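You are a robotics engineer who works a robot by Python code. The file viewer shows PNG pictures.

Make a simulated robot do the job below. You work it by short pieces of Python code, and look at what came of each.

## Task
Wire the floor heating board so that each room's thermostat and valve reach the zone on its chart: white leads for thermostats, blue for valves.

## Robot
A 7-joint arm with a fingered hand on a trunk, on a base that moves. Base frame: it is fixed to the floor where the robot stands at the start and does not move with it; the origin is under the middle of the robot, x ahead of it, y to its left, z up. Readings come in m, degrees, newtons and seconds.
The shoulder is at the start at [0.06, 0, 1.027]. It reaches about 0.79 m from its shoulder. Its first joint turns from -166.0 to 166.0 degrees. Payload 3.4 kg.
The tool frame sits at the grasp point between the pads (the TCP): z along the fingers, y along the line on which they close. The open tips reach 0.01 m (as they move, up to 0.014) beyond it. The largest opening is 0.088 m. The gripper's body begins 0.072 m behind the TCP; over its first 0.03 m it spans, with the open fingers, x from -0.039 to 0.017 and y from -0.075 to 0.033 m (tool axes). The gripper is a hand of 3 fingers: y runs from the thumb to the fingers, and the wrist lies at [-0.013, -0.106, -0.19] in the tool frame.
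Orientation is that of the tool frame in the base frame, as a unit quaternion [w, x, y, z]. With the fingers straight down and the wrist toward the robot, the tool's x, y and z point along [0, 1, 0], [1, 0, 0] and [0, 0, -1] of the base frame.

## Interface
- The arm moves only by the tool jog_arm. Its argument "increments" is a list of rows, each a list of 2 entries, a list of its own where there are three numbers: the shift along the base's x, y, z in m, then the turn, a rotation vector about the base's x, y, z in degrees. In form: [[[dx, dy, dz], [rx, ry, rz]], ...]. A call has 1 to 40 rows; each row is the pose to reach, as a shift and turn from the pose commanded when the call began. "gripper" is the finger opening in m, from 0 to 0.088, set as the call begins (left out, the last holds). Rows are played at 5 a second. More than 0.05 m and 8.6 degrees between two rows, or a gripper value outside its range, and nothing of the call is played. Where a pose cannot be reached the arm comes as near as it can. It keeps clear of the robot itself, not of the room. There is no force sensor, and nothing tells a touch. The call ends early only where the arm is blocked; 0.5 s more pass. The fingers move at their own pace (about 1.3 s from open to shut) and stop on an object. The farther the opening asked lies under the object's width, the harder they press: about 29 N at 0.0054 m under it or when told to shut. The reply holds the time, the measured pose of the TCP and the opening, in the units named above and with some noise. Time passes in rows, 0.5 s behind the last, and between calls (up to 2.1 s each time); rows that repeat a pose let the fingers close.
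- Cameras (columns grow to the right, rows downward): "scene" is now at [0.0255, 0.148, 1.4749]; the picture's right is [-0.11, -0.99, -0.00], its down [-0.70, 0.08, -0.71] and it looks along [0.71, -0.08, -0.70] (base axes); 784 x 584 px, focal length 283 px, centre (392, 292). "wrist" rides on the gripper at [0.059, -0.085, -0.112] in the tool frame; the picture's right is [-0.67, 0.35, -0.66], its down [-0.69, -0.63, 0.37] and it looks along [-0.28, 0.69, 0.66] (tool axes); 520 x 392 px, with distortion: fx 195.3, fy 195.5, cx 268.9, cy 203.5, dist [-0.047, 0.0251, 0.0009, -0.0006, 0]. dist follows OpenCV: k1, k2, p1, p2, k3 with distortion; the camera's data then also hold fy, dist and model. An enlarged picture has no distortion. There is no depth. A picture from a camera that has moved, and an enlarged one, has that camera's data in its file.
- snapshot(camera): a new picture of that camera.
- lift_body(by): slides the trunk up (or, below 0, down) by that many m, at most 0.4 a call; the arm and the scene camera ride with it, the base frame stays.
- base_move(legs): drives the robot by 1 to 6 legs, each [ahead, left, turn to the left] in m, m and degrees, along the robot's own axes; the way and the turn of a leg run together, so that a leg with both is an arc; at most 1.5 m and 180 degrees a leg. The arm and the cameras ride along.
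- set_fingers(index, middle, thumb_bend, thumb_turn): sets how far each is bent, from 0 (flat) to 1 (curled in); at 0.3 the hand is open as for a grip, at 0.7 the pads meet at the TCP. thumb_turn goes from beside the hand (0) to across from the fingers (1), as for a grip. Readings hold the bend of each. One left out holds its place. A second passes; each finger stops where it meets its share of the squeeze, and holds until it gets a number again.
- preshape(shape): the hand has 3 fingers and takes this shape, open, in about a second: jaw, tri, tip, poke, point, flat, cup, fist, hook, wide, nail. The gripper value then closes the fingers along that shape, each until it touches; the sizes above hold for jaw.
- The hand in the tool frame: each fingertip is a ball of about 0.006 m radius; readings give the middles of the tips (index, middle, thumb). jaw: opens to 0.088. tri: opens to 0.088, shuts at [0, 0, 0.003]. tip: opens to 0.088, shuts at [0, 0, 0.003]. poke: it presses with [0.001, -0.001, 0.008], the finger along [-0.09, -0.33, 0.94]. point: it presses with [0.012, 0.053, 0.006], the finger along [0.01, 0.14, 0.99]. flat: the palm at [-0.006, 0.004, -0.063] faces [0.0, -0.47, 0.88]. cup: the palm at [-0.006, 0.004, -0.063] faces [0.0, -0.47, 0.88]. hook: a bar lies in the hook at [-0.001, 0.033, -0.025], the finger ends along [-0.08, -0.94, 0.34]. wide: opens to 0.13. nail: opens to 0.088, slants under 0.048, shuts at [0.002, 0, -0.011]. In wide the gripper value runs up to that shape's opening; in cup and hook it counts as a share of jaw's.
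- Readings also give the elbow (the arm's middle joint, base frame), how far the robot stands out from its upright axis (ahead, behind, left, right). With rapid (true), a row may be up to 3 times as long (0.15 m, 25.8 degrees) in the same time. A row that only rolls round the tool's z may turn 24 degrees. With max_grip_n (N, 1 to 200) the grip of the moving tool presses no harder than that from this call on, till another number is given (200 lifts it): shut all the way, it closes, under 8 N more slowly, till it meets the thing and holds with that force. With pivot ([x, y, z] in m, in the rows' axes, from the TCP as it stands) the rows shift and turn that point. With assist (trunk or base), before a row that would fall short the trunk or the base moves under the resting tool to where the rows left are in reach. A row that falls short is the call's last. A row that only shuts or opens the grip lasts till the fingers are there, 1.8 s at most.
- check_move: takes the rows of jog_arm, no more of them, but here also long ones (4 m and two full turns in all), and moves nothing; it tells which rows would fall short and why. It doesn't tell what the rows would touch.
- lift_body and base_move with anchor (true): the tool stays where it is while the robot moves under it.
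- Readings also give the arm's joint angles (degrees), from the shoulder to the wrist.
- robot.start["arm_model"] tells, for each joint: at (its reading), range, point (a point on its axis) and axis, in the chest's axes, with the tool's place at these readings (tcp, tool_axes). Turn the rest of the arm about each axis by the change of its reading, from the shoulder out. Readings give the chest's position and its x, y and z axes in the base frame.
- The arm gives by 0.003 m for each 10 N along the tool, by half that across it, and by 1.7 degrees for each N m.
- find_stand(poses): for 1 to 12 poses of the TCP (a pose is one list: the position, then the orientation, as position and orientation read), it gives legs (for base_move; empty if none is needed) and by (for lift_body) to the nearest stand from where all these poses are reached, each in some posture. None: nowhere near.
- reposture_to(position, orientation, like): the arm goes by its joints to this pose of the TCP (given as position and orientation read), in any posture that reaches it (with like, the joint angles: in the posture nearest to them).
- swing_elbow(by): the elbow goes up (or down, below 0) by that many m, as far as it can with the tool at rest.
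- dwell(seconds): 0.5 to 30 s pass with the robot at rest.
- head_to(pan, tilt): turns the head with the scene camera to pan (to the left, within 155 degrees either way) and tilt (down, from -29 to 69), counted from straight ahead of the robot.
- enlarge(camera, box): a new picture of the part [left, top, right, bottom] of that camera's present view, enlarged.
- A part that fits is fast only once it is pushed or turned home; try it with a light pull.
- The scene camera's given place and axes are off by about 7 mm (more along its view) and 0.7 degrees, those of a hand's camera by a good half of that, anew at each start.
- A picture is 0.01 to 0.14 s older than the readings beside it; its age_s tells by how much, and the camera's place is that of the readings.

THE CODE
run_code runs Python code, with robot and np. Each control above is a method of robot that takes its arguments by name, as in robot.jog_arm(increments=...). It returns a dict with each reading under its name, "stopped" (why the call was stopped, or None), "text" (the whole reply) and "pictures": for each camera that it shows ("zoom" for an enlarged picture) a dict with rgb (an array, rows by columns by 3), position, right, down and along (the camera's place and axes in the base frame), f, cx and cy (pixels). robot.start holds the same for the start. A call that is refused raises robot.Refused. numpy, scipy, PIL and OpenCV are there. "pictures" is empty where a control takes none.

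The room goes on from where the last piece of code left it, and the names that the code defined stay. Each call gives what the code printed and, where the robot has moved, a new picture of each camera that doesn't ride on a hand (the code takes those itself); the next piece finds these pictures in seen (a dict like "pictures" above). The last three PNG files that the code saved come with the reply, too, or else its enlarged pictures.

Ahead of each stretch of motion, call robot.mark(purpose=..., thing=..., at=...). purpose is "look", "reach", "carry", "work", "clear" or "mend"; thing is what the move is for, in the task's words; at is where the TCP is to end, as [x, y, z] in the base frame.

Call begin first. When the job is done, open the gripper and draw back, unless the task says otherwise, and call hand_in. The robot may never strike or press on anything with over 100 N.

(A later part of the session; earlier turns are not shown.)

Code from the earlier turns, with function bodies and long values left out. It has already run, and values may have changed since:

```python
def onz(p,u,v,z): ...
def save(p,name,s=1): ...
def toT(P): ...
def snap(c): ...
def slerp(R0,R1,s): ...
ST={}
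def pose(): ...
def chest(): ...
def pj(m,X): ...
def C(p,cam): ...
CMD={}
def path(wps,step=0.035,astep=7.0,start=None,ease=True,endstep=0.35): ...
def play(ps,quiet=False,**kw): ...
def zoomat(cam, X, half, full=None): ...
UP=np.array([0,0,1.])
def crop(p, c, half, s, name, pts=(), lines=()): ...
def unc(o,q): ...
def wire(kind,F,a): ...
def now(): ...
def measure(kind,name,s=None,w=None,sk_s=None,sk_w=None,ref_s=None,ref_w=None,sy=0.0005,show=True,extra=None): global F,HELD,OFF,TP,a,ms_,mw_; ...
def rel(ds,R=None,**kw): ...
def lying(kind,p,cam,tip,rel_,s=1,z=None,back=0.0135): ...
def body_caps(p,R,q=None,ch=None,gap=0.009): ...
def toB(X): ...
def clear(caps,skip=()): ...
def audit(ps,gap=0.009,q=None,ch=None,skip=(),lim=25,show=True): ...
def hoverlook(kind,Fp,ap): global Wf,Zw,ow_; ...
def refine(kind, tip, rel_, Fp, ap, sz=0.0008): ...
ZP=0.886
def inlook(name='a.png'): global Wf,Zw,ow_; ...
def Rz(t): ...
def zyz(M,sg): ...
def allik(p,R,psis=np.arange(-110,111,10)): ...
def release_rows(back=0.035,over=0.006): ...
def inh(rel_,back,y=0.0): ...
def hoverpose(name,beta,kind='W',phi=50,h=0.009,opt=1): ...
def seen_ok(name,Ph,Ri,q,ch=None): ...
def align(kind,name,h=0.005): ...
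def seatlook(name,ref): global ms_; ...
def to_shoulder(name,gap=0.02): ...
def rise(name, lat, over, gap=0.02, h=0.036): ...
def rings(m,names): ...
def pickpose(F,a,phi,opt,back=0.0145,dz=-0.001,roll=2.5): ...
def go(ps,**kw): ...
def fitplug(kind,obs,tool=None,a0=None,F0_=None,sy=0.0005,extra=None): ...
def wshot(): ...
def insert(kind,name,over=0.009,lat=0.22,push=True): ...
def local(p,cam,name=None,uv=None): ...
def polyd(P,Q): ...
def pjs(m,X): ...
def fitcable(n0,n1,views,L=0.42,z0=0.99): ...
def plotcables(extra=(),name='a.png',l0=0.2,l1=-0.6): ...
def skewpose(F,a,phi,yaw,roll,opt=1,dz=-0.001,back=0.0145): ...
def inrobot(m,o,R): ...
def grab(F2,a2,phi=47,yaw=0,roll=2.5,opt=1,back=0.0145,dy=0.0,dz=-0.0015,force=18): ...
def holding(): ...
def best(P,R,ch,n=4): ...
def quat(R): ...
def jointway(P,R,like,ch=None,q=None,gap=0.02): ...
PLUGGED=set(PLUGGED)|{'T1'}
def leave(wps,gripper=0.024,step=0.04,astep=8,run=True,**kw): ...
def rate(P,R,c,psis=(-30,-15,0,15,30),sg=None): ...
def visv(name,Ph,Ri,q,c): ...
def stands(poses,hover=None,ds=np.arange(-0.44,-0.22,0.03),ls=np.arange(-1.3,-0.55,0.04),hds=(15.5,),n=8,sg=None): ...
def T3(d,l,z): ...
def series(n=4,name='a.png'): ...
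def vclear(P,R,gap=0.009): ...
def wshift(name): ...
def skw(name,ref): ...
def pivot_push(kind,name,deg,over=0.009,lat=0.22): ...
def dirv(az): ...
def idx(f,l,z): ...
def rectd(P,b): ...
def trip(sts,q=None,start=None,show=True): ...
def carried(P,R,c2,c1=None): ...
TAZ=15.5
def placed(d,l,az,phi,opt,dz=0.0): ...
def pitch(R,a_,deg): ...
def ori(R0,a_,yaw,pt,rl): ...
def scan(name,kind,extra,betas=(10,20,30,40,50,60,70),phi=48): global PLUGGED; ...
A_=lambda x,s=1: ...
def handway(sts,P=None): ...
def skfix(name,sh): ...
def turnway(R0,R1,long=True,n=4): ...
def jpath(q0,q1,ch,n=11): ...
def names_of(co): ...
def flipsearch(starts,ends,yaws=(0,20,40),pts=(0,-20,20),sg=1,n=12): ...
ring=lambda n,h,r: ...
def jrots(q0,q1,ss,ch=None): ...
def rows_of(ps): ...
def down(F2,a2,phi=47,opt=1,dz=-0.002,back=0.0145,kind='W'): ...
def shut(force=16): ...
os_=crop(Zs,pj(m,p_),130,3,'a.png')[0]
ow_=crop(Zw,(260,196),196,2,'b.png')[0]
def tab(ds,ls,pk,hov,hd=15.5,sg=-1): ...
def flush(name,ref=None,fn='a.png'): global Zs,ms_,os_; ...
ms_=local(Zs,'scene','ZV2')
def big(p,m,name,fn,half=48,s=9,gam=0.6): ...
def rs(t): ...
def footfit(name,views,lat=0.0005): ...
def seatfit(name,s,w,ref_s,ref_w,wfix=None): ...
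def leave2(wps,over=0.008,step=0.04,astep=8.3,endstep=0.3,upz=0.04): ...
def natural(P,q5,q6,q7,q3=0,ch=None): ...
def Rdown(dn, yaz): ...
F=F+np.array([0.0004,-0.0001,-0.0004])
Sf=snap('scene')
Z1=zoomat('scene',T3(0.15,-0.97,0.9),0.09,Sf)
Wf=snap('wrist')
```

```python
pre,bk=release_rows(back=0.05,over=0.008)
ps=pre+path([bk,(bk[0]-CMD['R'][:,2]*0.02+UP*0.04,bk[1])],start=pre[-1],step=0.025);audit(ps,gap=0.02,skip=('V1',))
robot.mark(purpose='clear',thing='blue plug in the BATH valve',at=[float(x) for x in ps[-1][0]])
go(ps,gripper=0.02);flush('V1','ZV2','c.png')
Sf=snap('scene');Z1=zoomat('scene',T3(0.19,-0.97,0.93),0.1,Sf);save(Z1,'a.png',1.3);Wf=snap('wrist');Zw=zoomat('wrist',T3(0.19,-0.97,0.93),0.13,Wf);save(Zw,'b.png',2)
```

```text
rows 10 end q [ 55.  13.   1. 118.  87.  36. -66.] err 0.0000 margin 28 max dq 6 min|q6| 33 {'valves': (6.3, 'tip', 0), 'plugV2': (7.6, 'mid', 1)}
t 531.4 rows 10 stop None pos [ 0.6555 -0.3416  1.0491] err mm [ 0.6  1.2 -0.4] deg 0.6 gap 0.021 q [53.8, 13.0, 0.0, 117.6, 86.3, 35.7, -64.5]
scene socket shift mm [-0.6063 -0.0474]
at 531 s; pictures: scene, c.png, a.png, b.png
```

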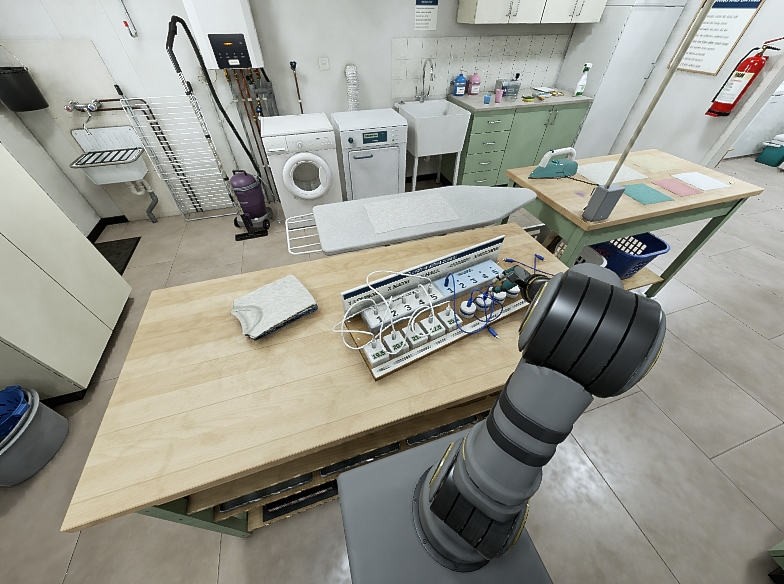

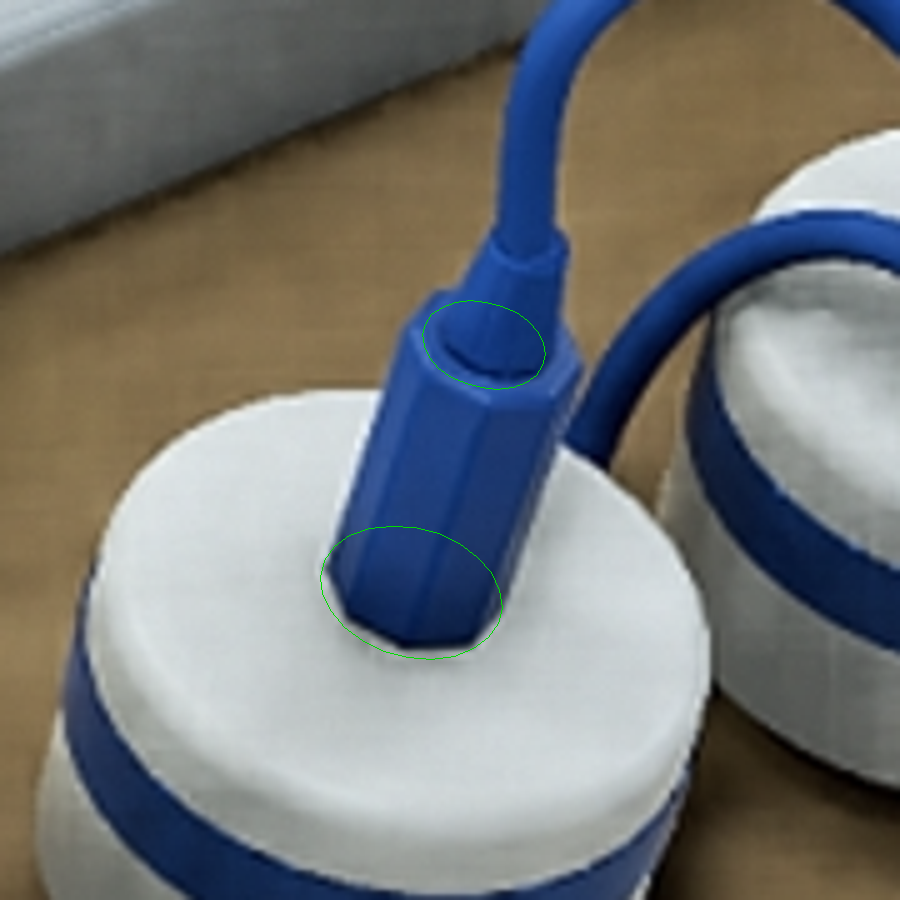

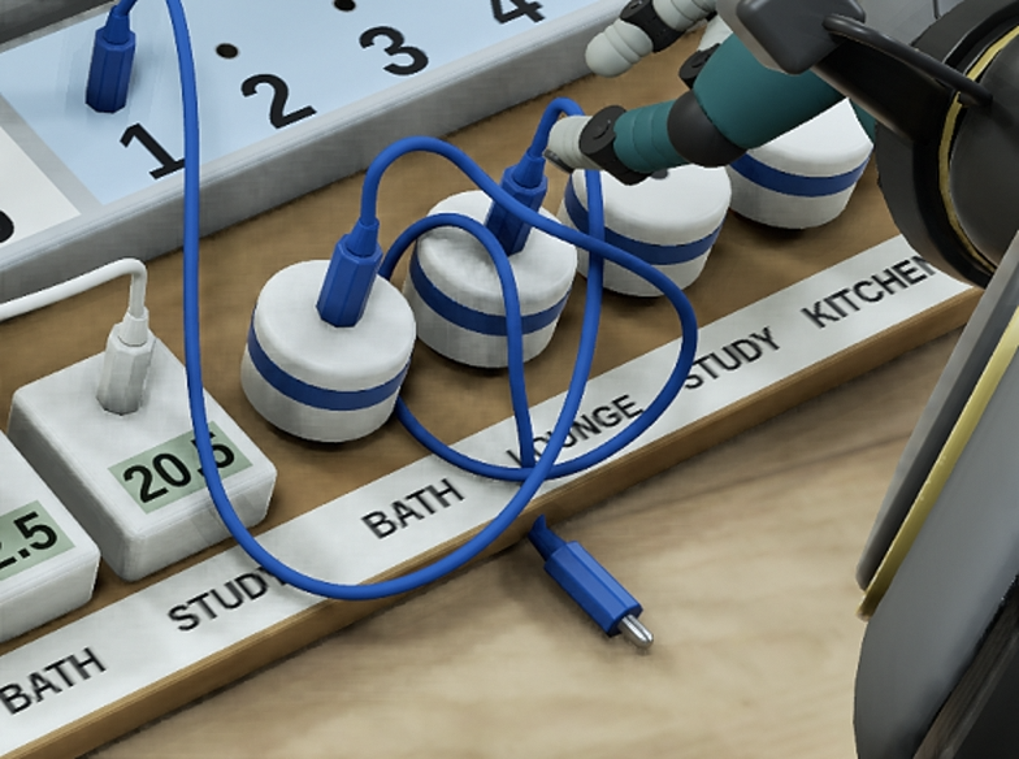

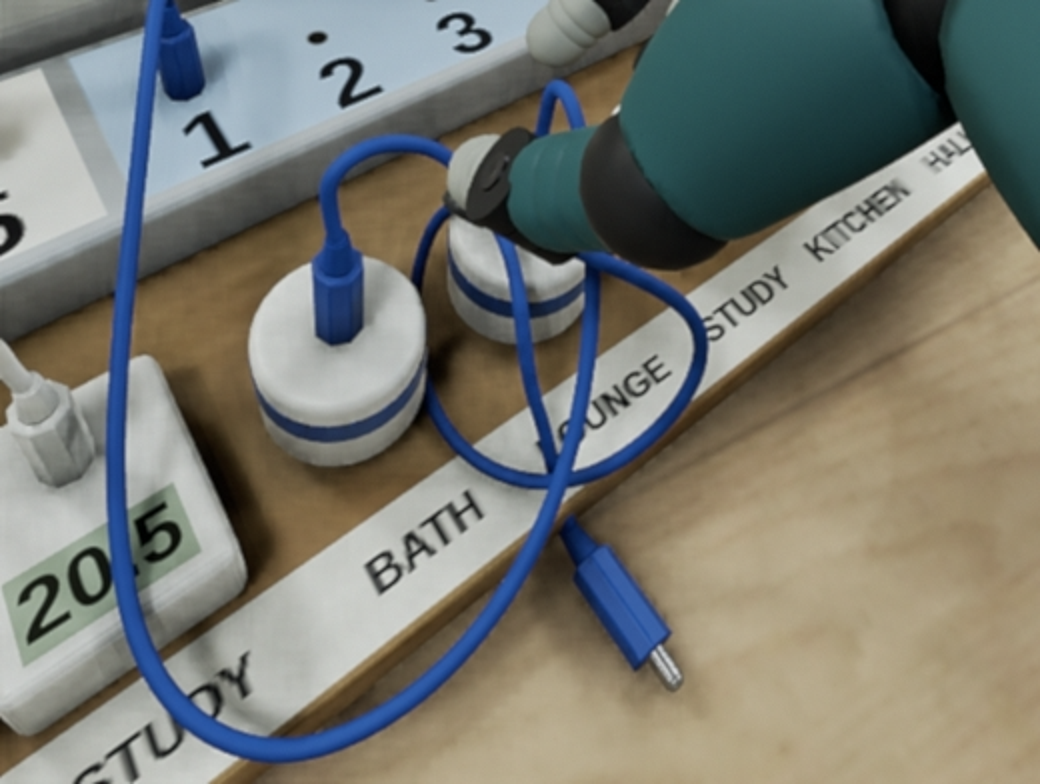

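```python
footfit('V1',[(ms_,os_,[(327,570),(347,618),(410,648),(470,645),(500,605)])],0.0003)
Z1=zoomat('scene',T3(0.135,-0.975,ZP),0.045,Sf);Zw=zoomat('wrist',T3(0.135,-0.975,ZP),0.04,Wf);save(Z1,'a.png');save(Zw,'b.png',1.5)
```

```text
V1 foot mm 0.64 lateral [ 0.02 -0.07] [ 0.1 -0.2 -1.6 -0.8 -1.   0.5 -1.4  1.2  1.7 -0.4  2.3 -0.6]
at 531 s; pictures: a.png, b.png
```

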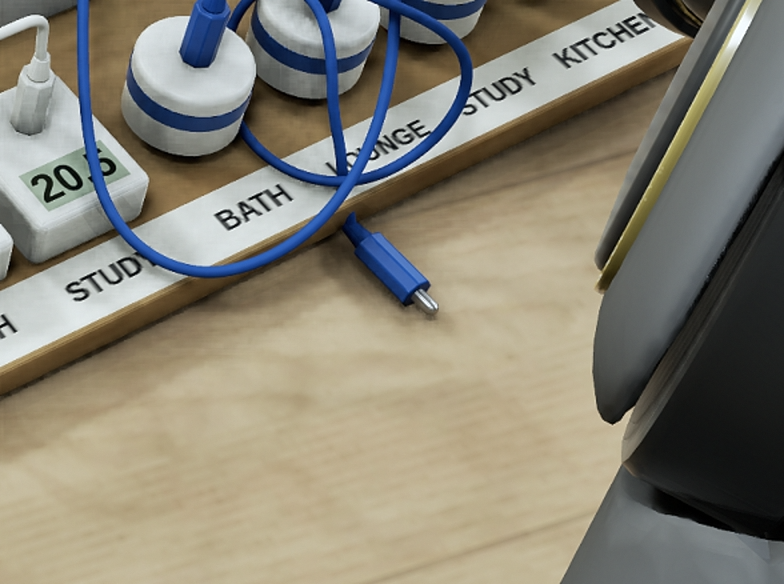

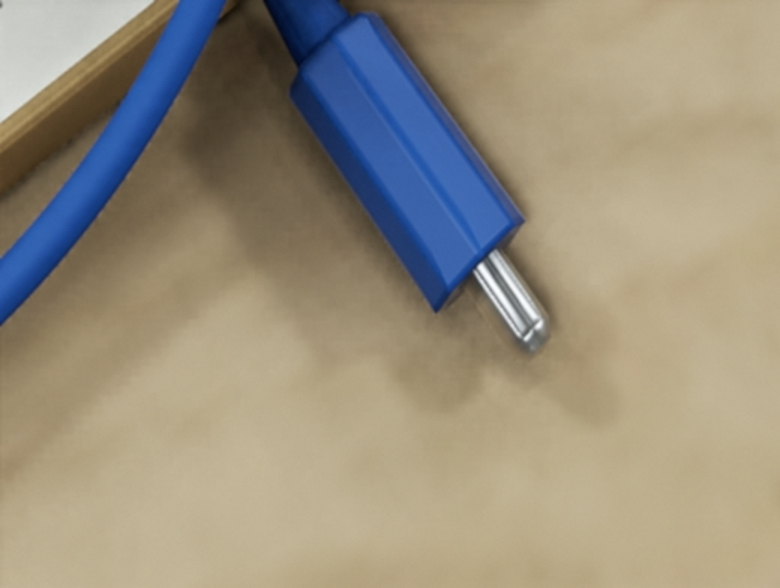

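```python
Fp,ap,az=lying('B',Z1,'scene',(430,306),(349,220))
mW=C(Zw,'wrist');t1=onz(mW,528/1.5,328/1.5,ZP);t2=onz(mW,335/1.5,52/1.5,ZP);print('wrist: face',t1-0.0065*(t1-t2)/np.linalg.norm(t1-t2),np.linalg.norm(t1-t2),np.degrees(np.arctan2(*(t1-t2)[1::-1])))
print('tail in board frame',toB(Fp-0.036*ap))
ch=chest();qn=np.array(ST['joint angles'])
for phi in (80,90,100):
    P_,R_=pickpose(Fp,ap,phi,1,dz=-0.0005,back=0.0145);c=clear(body_caps(P_,R_,gap=0.022));cp=[a_ for a_,b_,r_1,n in body_caps(P_,R_) if n=='cam'][0]
    print(phi,{k:v for k,v in c.items() if v[0]<35},np.round(toB(cp)[0],3),round(rate(P_,R_,ch,sg=1)[0]),np.round(rate(P_,R_,ch,sg=1)[1]))
for d,l,az_ in ((0.07,-1.0,235),(0.06,-0.98,220),(0.08,-1.02,250)):
    P_,R_=placed(d,l,az_,48,1);c=clear(body_caps(P_,R_,gap=0.009));print(d,l,az_,{k:v for k,v in c.items() if v[0]<35},round(rate(P_,R_,ch,sg=1)[0]),np.round(rate(P_,R_,ch,sg=1)[1]))
```

```text
len 0.0434 (model 0.0425) az -154.9 face [ 0.614  -0.3778  0.886 ] table [ 0.1338 -0.9846]
wrist: face [ 0.6131 -0.3789  0.886 ] 0.0321280857630865 -152.93873446298616
tail in board frame [[-0.1662 -0.2831  0.886 ]]
80 {'board': (11.1, 'finger'), 'valves': (27.2, 'finger'), 'table': (-0.5, 'tip'), 'plugT5': (15.6, 'cam')} [-0.103 -0.185  0.996] 40 [ 28.  36.   0. 107. -68.  39. 105.]
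90 {'board': (13.7, 'finger'), 'table': (-0.4, 'tip'), 'plugT5': (34.9, 'cam')} [-0.124 -0.184  1.008] 33 [ 31.  32.   0. 114. -79.  29. 120.]
100 {'board': (16.1, 'finger'), 'table': (-0.4, 'tip')} [-0.147 -0.184  1.017] 26 [  35.   29.    0.  120. -103.   22.  146.]
0.07 -1.0 235 {'table': (0.1, 'tip')} 16 [  33.   30.    0.  131. -125.   43.  107.]
0.06 -0.98 220 {'table': (0.1, 'tip')} 20 [  26.   32.    0.  127. -100.   49.  100.]
0.08 -1.02 250 {'table': (0.1, 'tip')} 12 [  69.   33.   27.  133. -150.   45.  100.]
at 531 s; pictures: none, as the robot has not moved
```

```python
Fp=Fp+np.array([-0.0004,-0.0005,0]);ap=dirv(-154)
Pp,Rp=pickpose(Fp,ap,90,1,back=0.0145);Phv=Pp+ap*0.028+UP*0.022;R0=CMD['R'].copy()
ps=path([(T3(0.125,-0.98,1.0),slerp(R0,Rp,0.6)),(Phv,Rp)],step=0.03,astep=5);Q=audit(ps+[(Pp,Rp)],gap=0.022);print(np.round(Q[::2]))
robot.mark(purpose='reach',thing='free plug of the BATH valve lead',at=[float(x) for x in Pp])
go(ps,gripper=0.023);hoverlook('B',Fp,ap);save(zoomat('scene',T3(0.15,-0.97,0.92),0.1),'b.png')
```

```text
rows 14 end q [-14.  46. -52. 115.   9.  10.  51.] err 0.0000 margin 21 max dq 26 min|q6| 6 {'board': (14.1, 'finger', 13), 'table': (-0.9, 'tip', 13)}
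[[ 54.  12.  -0. 119.  85.  34. -64.]
 [ 52.   7.  -1. 122.  78.  25. -56.]
 [ 49.   5.  -2. 125.  66.  16. -44.]
 [ 34.   6. -13. 126.  30.   7.  -5.]
 [ -3.  15. -47. 125.   1.   6.  33.]
 [-13.  30. -55. 123.   3.   7.  43.]
 [-15.  40. -55. 120.   6.   9.  48.]]
t 534.6 rows 13 stop None pos [ 0.6021 -0.3818  0.9094] err mm [ 0.9  2.4 -0.6] deg 0.0 gap 0.0228 q [-14.5, 39.0, -54.7, 120.2, 0.9, 8.9, 52.8]
at 535 s; pictures: scene, a.png, b.png
```

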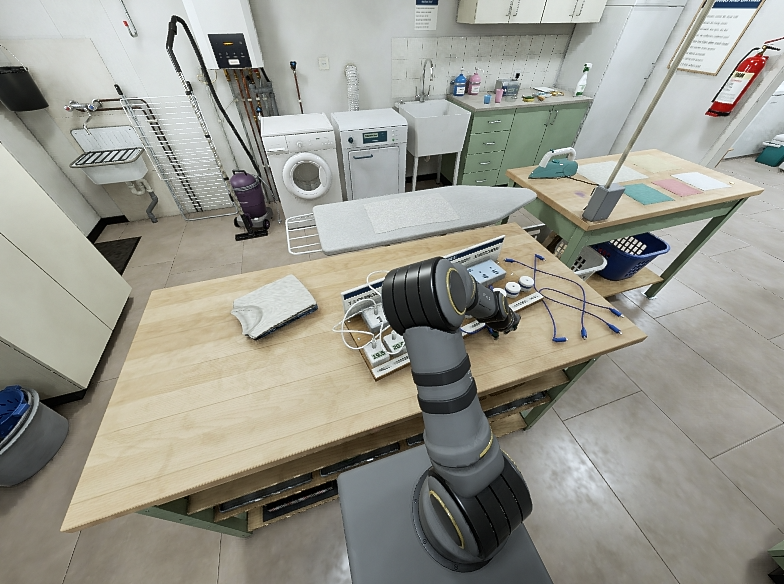

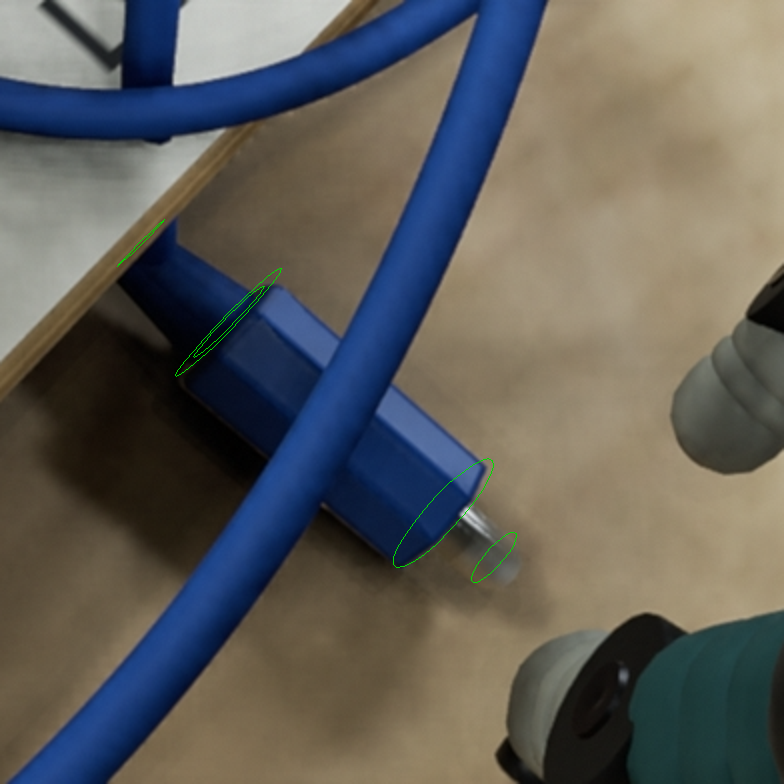

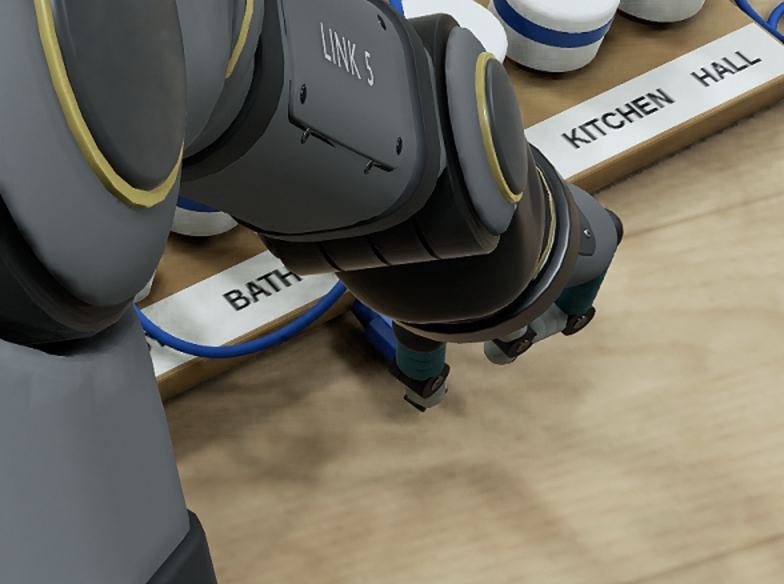

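```python
F2,a2=refine('B',(495,558),None,Fp,ap)
Pp,Rp=pickpose(F2,a2,90,1,0.015,-0.0012);now()
play(path([(Pp+a2*0.014+UP*0.005,Rp),(Pp+a2*0.003+UP*0.0015,Rp),(Pp,Rp)],step=0.012,endstep=0.3));print(shut(11))
```

```text
shift mm [-0.1034 -0.0594  0.0215] daz 0.0 res [-0.  -0.  -0.1 -0.   0.   0. ]
t 536.2 rows 5 stop None pos [ 0.6257 -0.3718  0.8903] err mm [-1.  -0.   2.5] deg 0.4 gap 0.0228 q [-13.0, 45.1, -51.1, 114.3, 3.5, 10.5, 55.4]
t 537.8 rows 3 stop None pos [ 0.6283 -0.3722  0.8912] err mm [ 1.6 -0.4  3.4] deg 0.5 gap 0.0019 q [-13.4, 45.6, -51.4, 114.1, 3.6, 10.5, 55.7]
tips apart 0.0156 [0.006  0.007  0.0044] [-0.0038 -0.0086  0.0026]
False
at 538 s; pictures: scene, a.png
```

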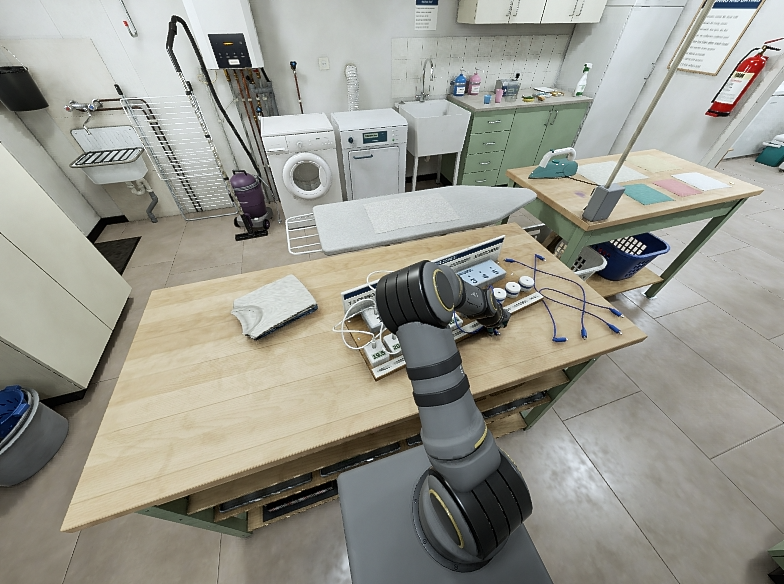

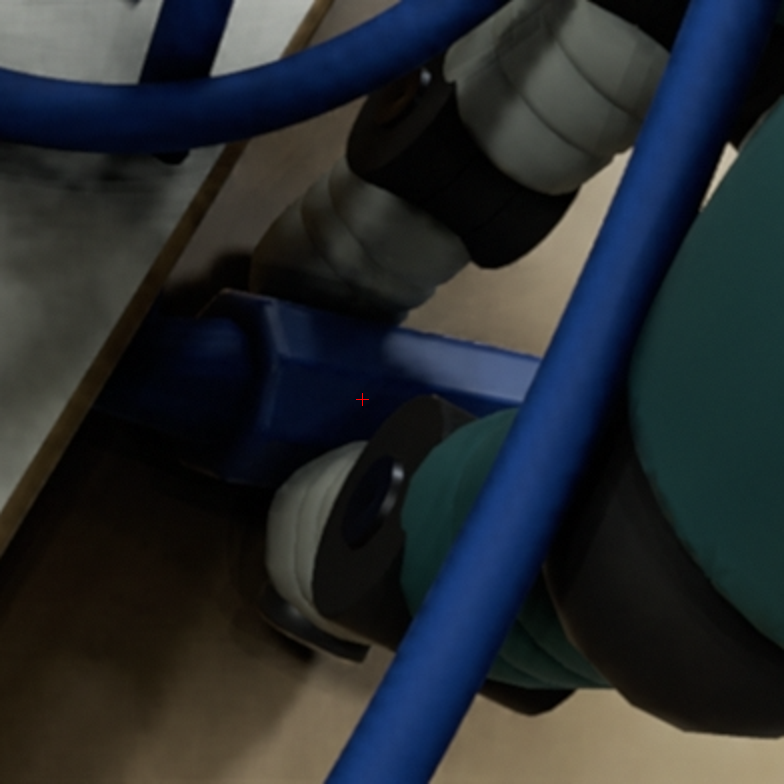

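```python
P0,R0=CMD['p'].copy(),CMD['R'].copy();R1=Rz(np.radians(12))@R0;P1=T3(0.065,-1.015,P0[2]+0.002)
ps=path([(P0+dirv(TAZ+192)*0.025+UP*0.002,R0),(P1,R1)],step=0.014,astep=3,endstep=0.3);Q=audit(ps)
robot.mark(purpose='carry',thing='free plug of the BATH valve lead, out from the board edge',at=[float(x) for x in P1])
go(ps);print(holding());inlook();save(Wf,'b.png',1.5)
```

```text
rows 8 end q [ 11.  30. -40. 128. -13.  -9.  41.] err 0.0000 margin 19 max dq 5 min|q6| 0 {'board': (21.4, 'finger', 0), 'table': (-0.0, 'tip', 0)}
t 539.9 rows 8 stop None pos [ 0.5565 -0.4261  0.8907] err mm [ 0.6 -0.6  0.9] deg 0.4 gap 0.0011 q [9.3, 30.3, -40.9, 128.0, -12.4, -8.3, 41.1]
tips apart 0.0125 [0.0069 0.0056 0.0035] [-0.0077 -0.0069  0.0009]
False
at 540 s; pictures: scene, a.png, b.png
```

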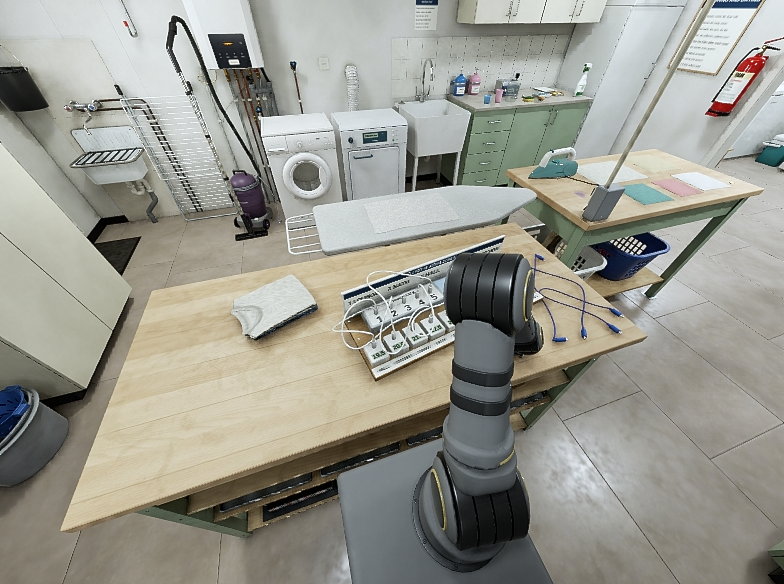

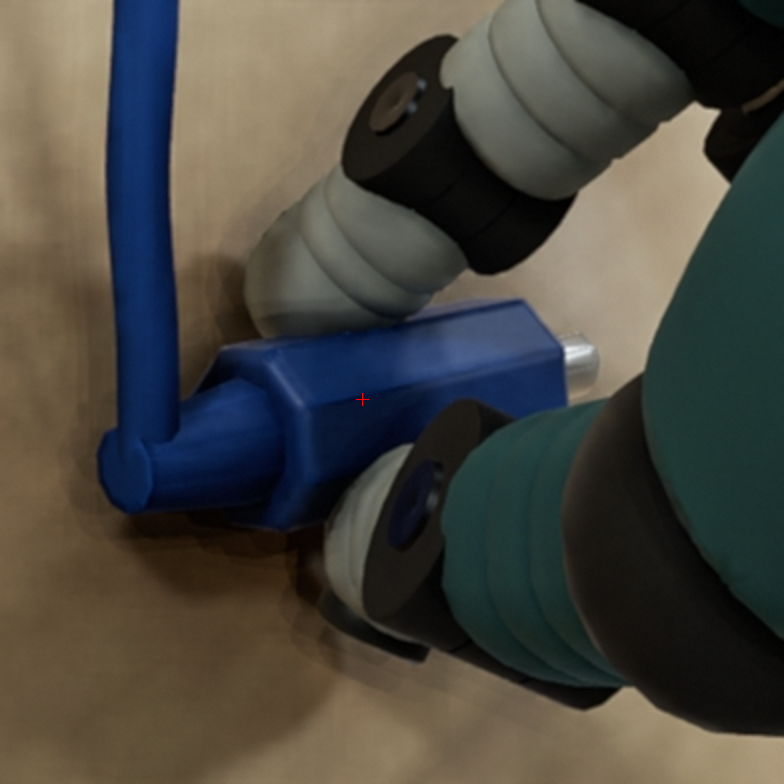

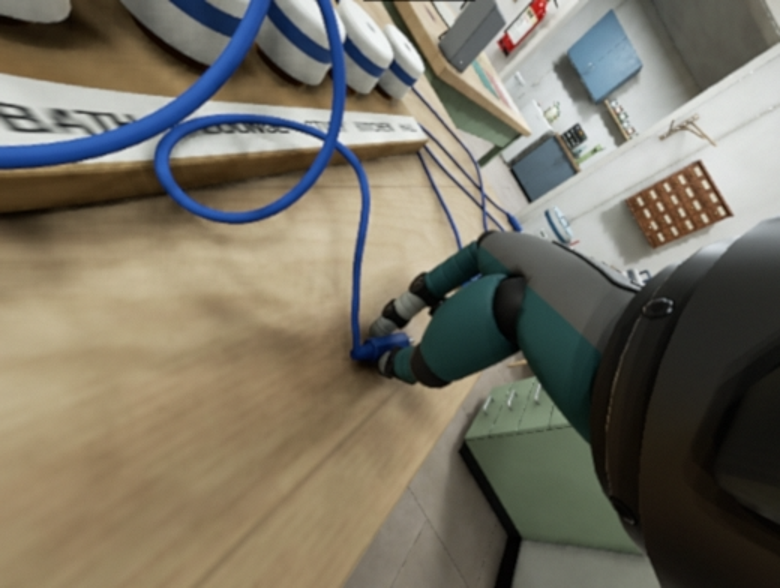

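```python
r=rel([(0,0,0),(0,0,0),UP*0.003,UP*0.012,UP*0.022],gripper=0.024);print(r['fingertips'])
Wf=snap('wrist');Zw=zoomat('wrist',pose()[0]*[1,1,0]+UP*ZP,0.05,Wf);save(Zw,'a.png',1.5);save(Wf,'b.png',1.5)
```

```text
t 542.3 rows 5 stop None pos [ 0.5545 -0.4262  0.9134] err mm [-1.4 -0.7  1.6] deg 0.4 gap 0.0237 q [7.2, 25.5, -43.3, 128.5, -13.2, -4.5, 39.6]
[[-0.0005, 0.0179, 0.0035], [-0.0075, -0.0041, -0.0399], [0.0007, -0.0195, 0.0026]]
at 542 s; pictures: scene, a.png, b.png
```

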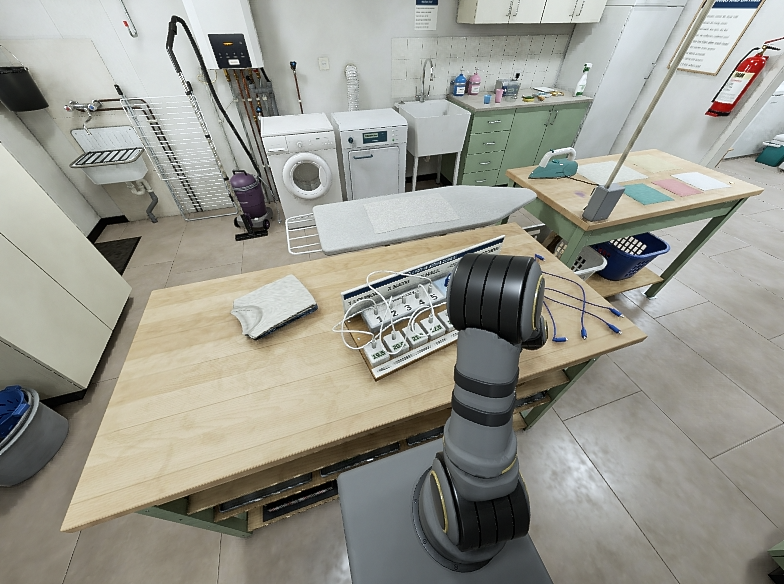

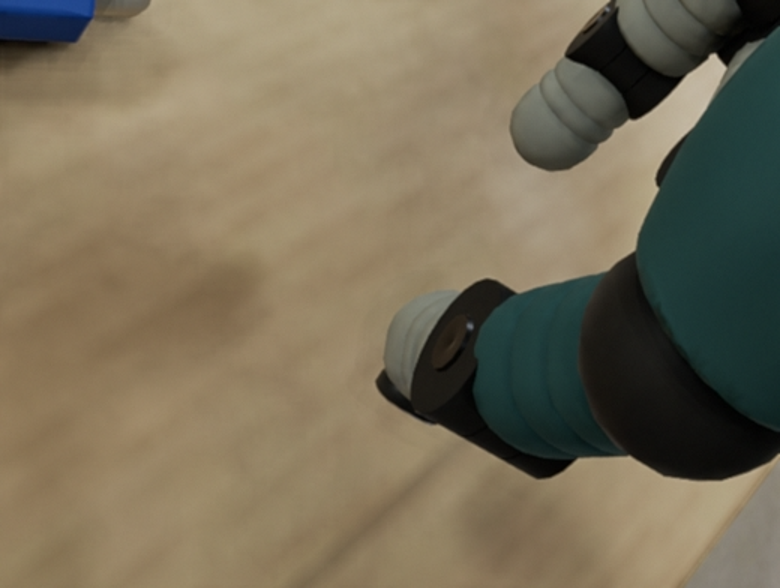

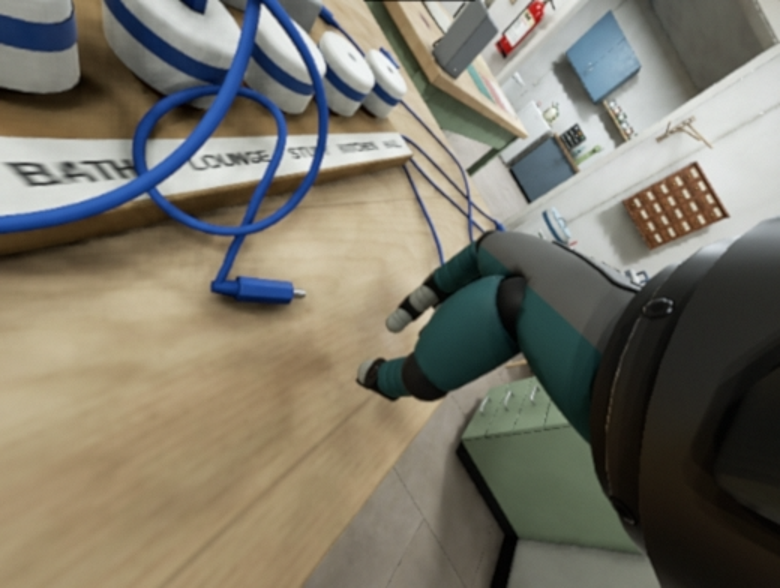

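```python
mW=C(Wf,'wrist');X=onz(mW,262/1.5,291/1.5,ZP);print(toT(X));Zw=zoomat('wrist',X,0.04,Wf);save(Zw,'a.png',1.5)
```

```text
[ 0.1206 -0.9843]
at 542 s; pictures: a.png
```

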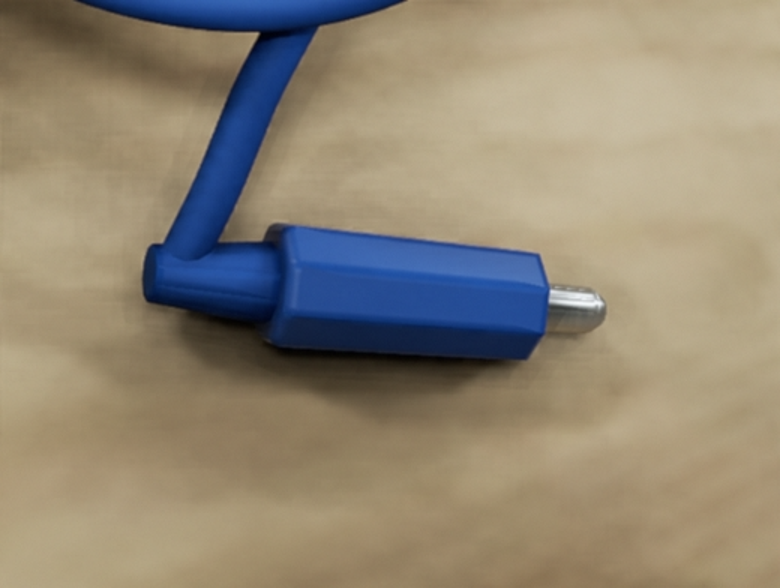

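```python
Fp,ap,az=lying('B',Zw,'wrist',(584,309),(153,273),s=1.5);print('table az',az-TAZ+360)
qn=np.array(ST['joint angles'])
for phi in (44,47,50,53):
    P_,R_=pickpose(Fp,ap,phi,1,dz=-0.0005,back=0.015);c=clear(body_caps(P_,R_,gap=0.022));cp=[a_ for a_,b_,r_1,n in body_caps(P_,R_) if n=='cam'][0]
    print(phi,{k:v for k,v in c.items() if v[0]<35},np.round(toB(cp)[0],3),[(sg,round(rate(P_,R_,ch,sg=sg)[0]),np.round(rate(P_,R_,ch,sg=sg)[1]).tolist()) for sg in (1,-1)])
```

```text
len 0.0430 (model 0.0425) az -97.7 face [ 0.5996 -0.3953  0.886 ] table [ 0.1152 -0.9976]
table az 246.7629076217947
44 {'board': (4.8, 'finger'), 'therm': (33.1, 'palm'), 'valves': (20.7, 'palm'), 'table': (-0.7, 'tip')} [-0.219 -0.115  0.925] [(1, 19, [27.0, 33.0, 0.0, 128.0, -131.0, 44.0, 106.0]), (-1, 19, [27.0, 33.0, 0.0, 128.0, 49.0, -44.0, -74.0])]
47 {'board': (6.1, 'finger'), 'valves': (22.3, 'palm'), 'table': (-0.7, 'tip')} [-0.221 -0.116  0.932] [(1, 18, [29.0, 32.0, 0.0, 129.0, -133.0, 41.0, 108.0]), (-1, 18, [29.0, 32.0, 0.0, 129.0, 47.0, -41.0, -72.0])]
50 {'board': (7.4, 'finger'), 'valves': (24.1, 'finger'), 'table': (-0.7, 'tip')} [-0.223 -0.119  0.939] [(1, 18, [30.0, 30.0, 0.0, 129.0, -135.0, 38.0, 110.0]), (-1, 18, [30.0, 30.0, 0.0, 129.0, 45.0, -38.0, -70.0])]
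53 {'board': (8.8, 'finger'), 'valves': (25.6, 'finger'), 'table': (-0.7, 'tip')} [-0.225 -0.121  0.946] [(1, 18, [32.0, 29.0, 0.0, 129.0, -138.0, 34.0, 112.0]), (-1, 18, [32.0, 29.0, 0.0, 129.0, 42.0, -34.0, -68.0])]
at 542 s; pictures: none, as the robot has not moved
```

```python
Pp,Rp=pickpose(Fp,ap,52,1,back=0.015);now();R0=CMD['R'].copy()
ps=path([((CMD['p']+Pp)/2*[1,1,0]+UP*0.925,slerp(R0,Rp,0.75)),(Pp+UP*0.025,Rp)],step=0.025,astep=6);Q=audit(ps+[(Pp,Rp)],gap=0.022);print(np.round(Q[::2]))
robot.mark(purpose='reach',thing='free plug of the BATH valve lead',at=[float(x) for x in Pp])
go(ps);hoverlook('B',Fp,ap);save(Wf,'b.png',1.5)
```

```text
rows 12 end q [-28.  56. -61. 129. -11. -20.  20.] err 0.0000 margin 15 max dq 6 min|q6| 5 {'board': (8.0, 'finger', 11), 'table': (-1.2, 'tip', 11)}
[[  5.  26. -45. 129. -14.  -5.  38.]
 [ -4.  28. -53. 130. -15.  -8.  33.]
 [-13.  33. -59. 131. -16. -10.  28.]
 [-20.  38. -63. 131. -16. -14.  24.]
 [-26.  45. -65. 131. -16. -16.  20.]
 [-29.  51. -65. 130. -14. -18.  19.]]
t 545.0 rows 11 stop None pos [ 0.6026 -0.3789  0.9124] err mm [ 0.9 -0.1 -0.1] deg 0.4 gap 0.0237 q [-30.8, 53.3, -66.0, 129.8, -18.5, -18.1, 24.9]
at 545 s; pictures: scene, a.png, b.png
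```

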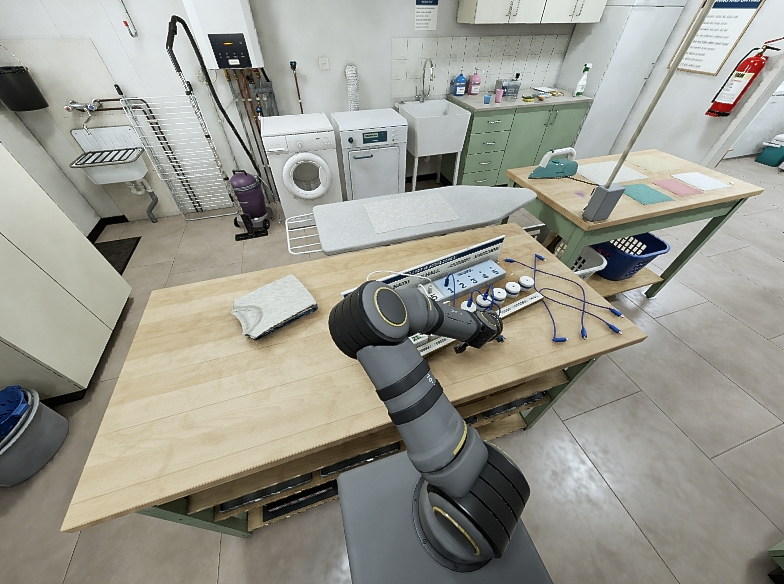

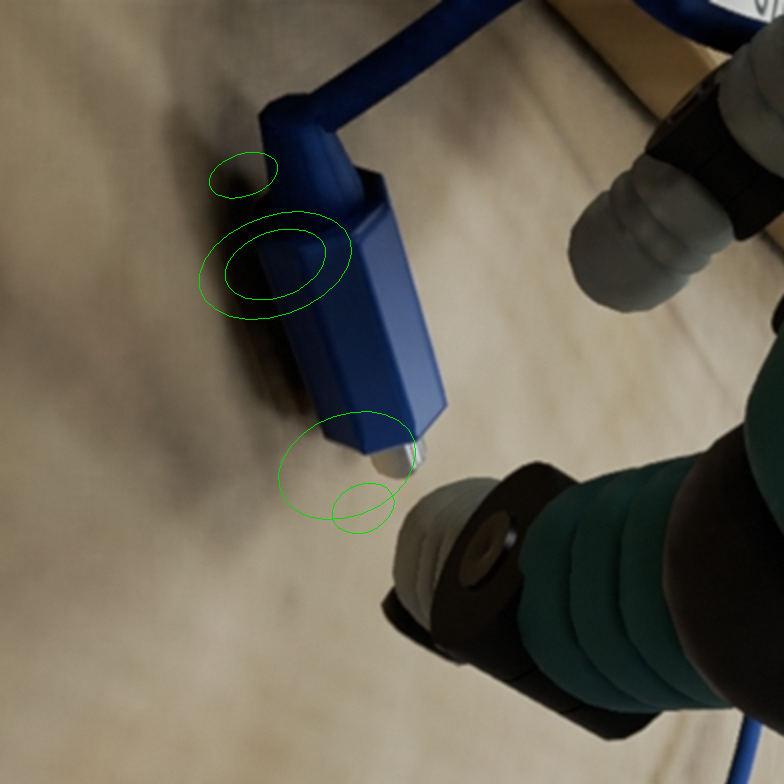

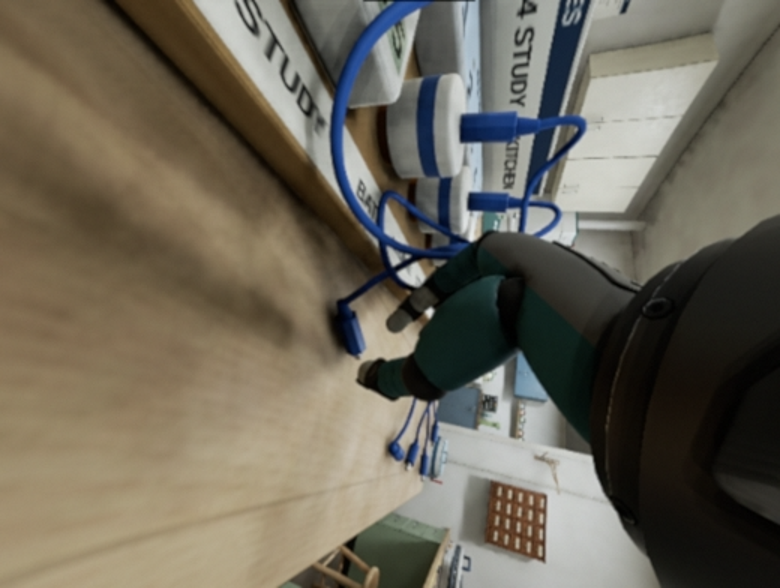

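```python
Fw,aw,az=lying('B',Zw,'wrist',unc(ow_,(398,452)),unc(ow_,(290,112)))
Sf=snap('scene');Zs=zoomat('scene',Fw,0.05,Sf);m=C(Zs,'scene');os_=crop(Zs,pj(m,Fw),110,4,'a.png',lines=[[pj(m,X) for X in L] for L in wire('B',Fw,aw)])[0]
P_,R_=pickpose(Fw,aw,52,1,dz=-0.0005,back=0.015);print({k:v for k,v in clear(body_caps(P_,R_,gap=0.018)).items() if v[0]<35})
```

```text
len 0.0432 (model 0.0425) az -98.4 face [ 0.6073 -0.3968  0.886 ] table [ 0.1222 -1.0011]
{'board': (4.8, 'finger'), 'valves': (18.4, 'finger'), 'table': (-0.6, 'tip')}
at 545 s; pictures: a.png
```

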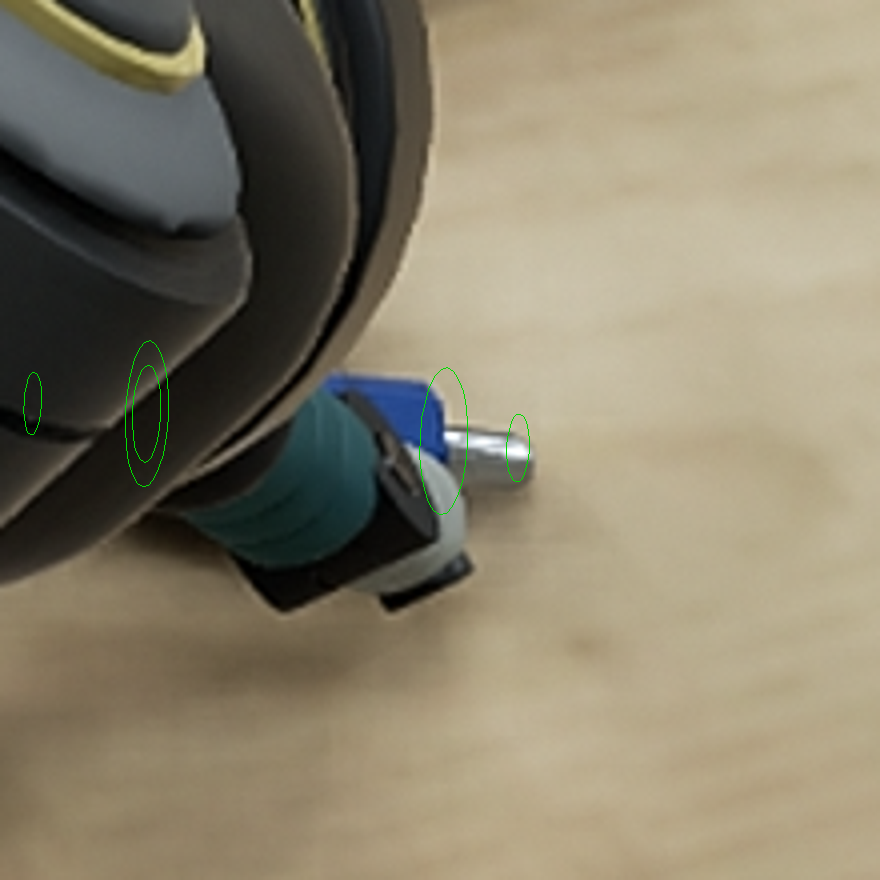

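```python
ts=onz(m,*unc(os_,(505,463)),ZP);Fp=ts-0.0065*aw;ap=aw;print((Fp-Fw)*1000)
F2,a2=refine('B',(398,452),(290,112),Fp,ap)
Pp,Rp=pickpose(F2,a2,53,1,0.015,-0.002);now();play(path([(Pp+UP*0.013,Rp),(Pp,Rp)],step=0.012,endstep=0.25),gripper=0.02);hoverlook('B',F2,a2);save(Wf,'b.png',1.5)
```

```text
[-1.5846  1.6899  0.    ]
shift mm [ 0.6082 -0.2896  0.8205] daz -0.2 res [-0.4 -0.2  0.2  0.2  0.5 -0.2  1.  -0.1]
t 546.4 rows 4 stop None pos [ 0.6071 -0.3789  0.8898] err mm [-1.6  0.1  2.4] deg 0.4 gap 0.0197 q [-27.9, 57.2, -62.2, 127.1, -15.8, -18.6, 26.4]
at 547 s; pictures: scene, a.png, b.png
```

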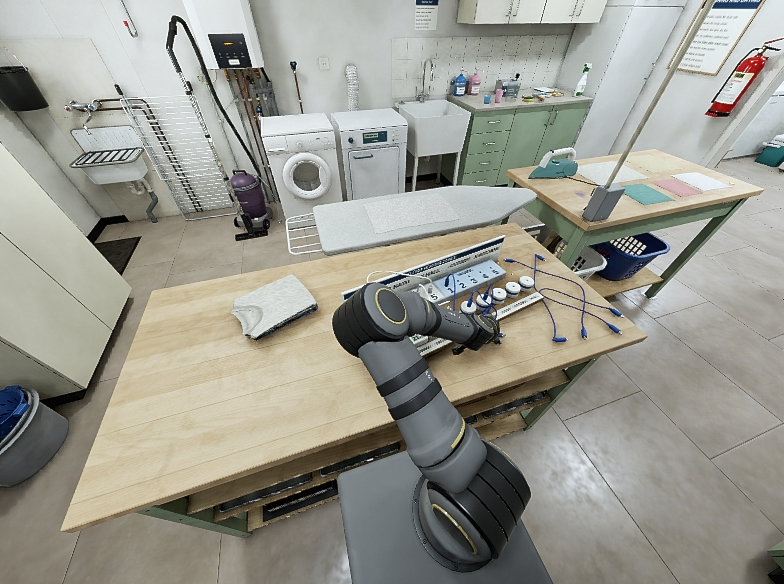

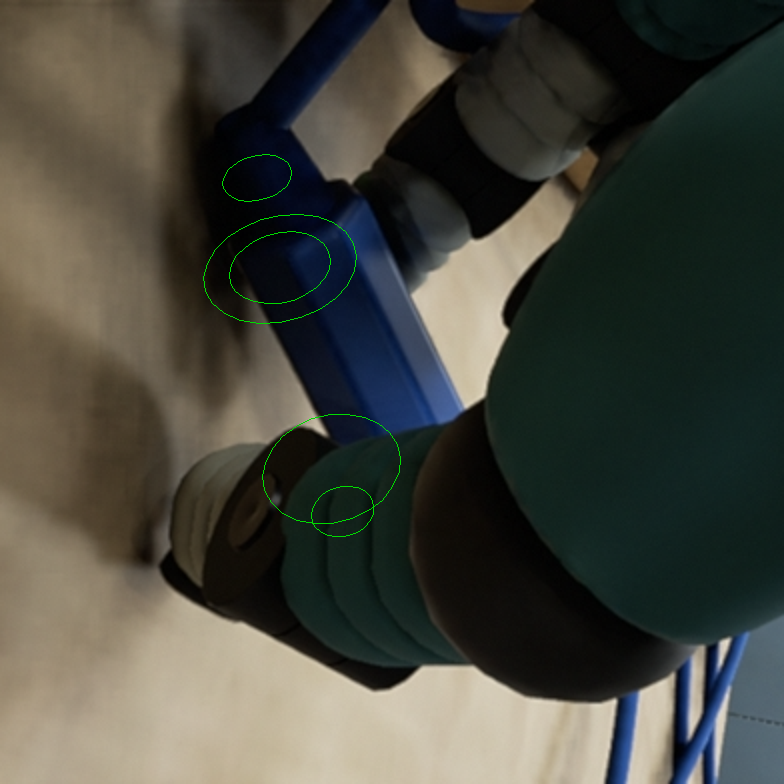

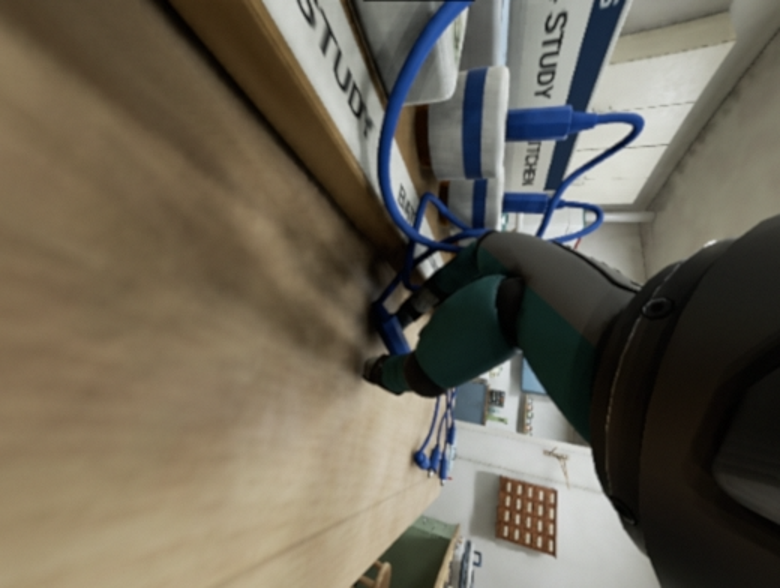

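```python
R0=CMD['R'].copy();yh=R0[:,1]*[1,1,0];yh/=np.linalg.norm(yh)
robot.mark(purpose='mend',thing='tipped free plug of the BATH valve lead',at=[float(x) for x in CMD['p']-yh*0.04])
d0=yh*0.001+UP*0.002-a2*0.002
r=rel([d0,d0,d0],gripper=0.0,max_grip_n=8);holding();inlook('c.png')
P0=CMD['p'].copy();play(path([(P0-yh*0.04+a2*0.008,R0)],step=0.012,endstep=0.3));holding();inlook();save(Wf,'b.png',1.5)
```

```text
t 547.8 rows 3 stop None pos [ 0.6093 -0.3776  0.8898] err mm [-0.7 -0.4  0.4] deg 0.3 gap 0.0018 q [-28.1, 57.1, -62.3, 126.9, -15.6, -18.2, 26.5]
tips apart 0.0187 [-0.0001  0.0084  0.0041] [-0.0019 -0.0103  0.0028]
t 549.3 rows 5 stop None pos [ 0.5701 -0.3792  0.8925] err mm [ 0.8 -0.1  3.1] deg 0.4 gap 0.0 q [-31.8, 56.5, -65.0, 135.7, -14.0, -24.3, 24.9]
tips apart 0.0188 [0.0025 0.0095 0.0051] [-0.0021 -0.0093  0.0031]
at 549 s; pictures: scene, c.png, a.png, b.png
```

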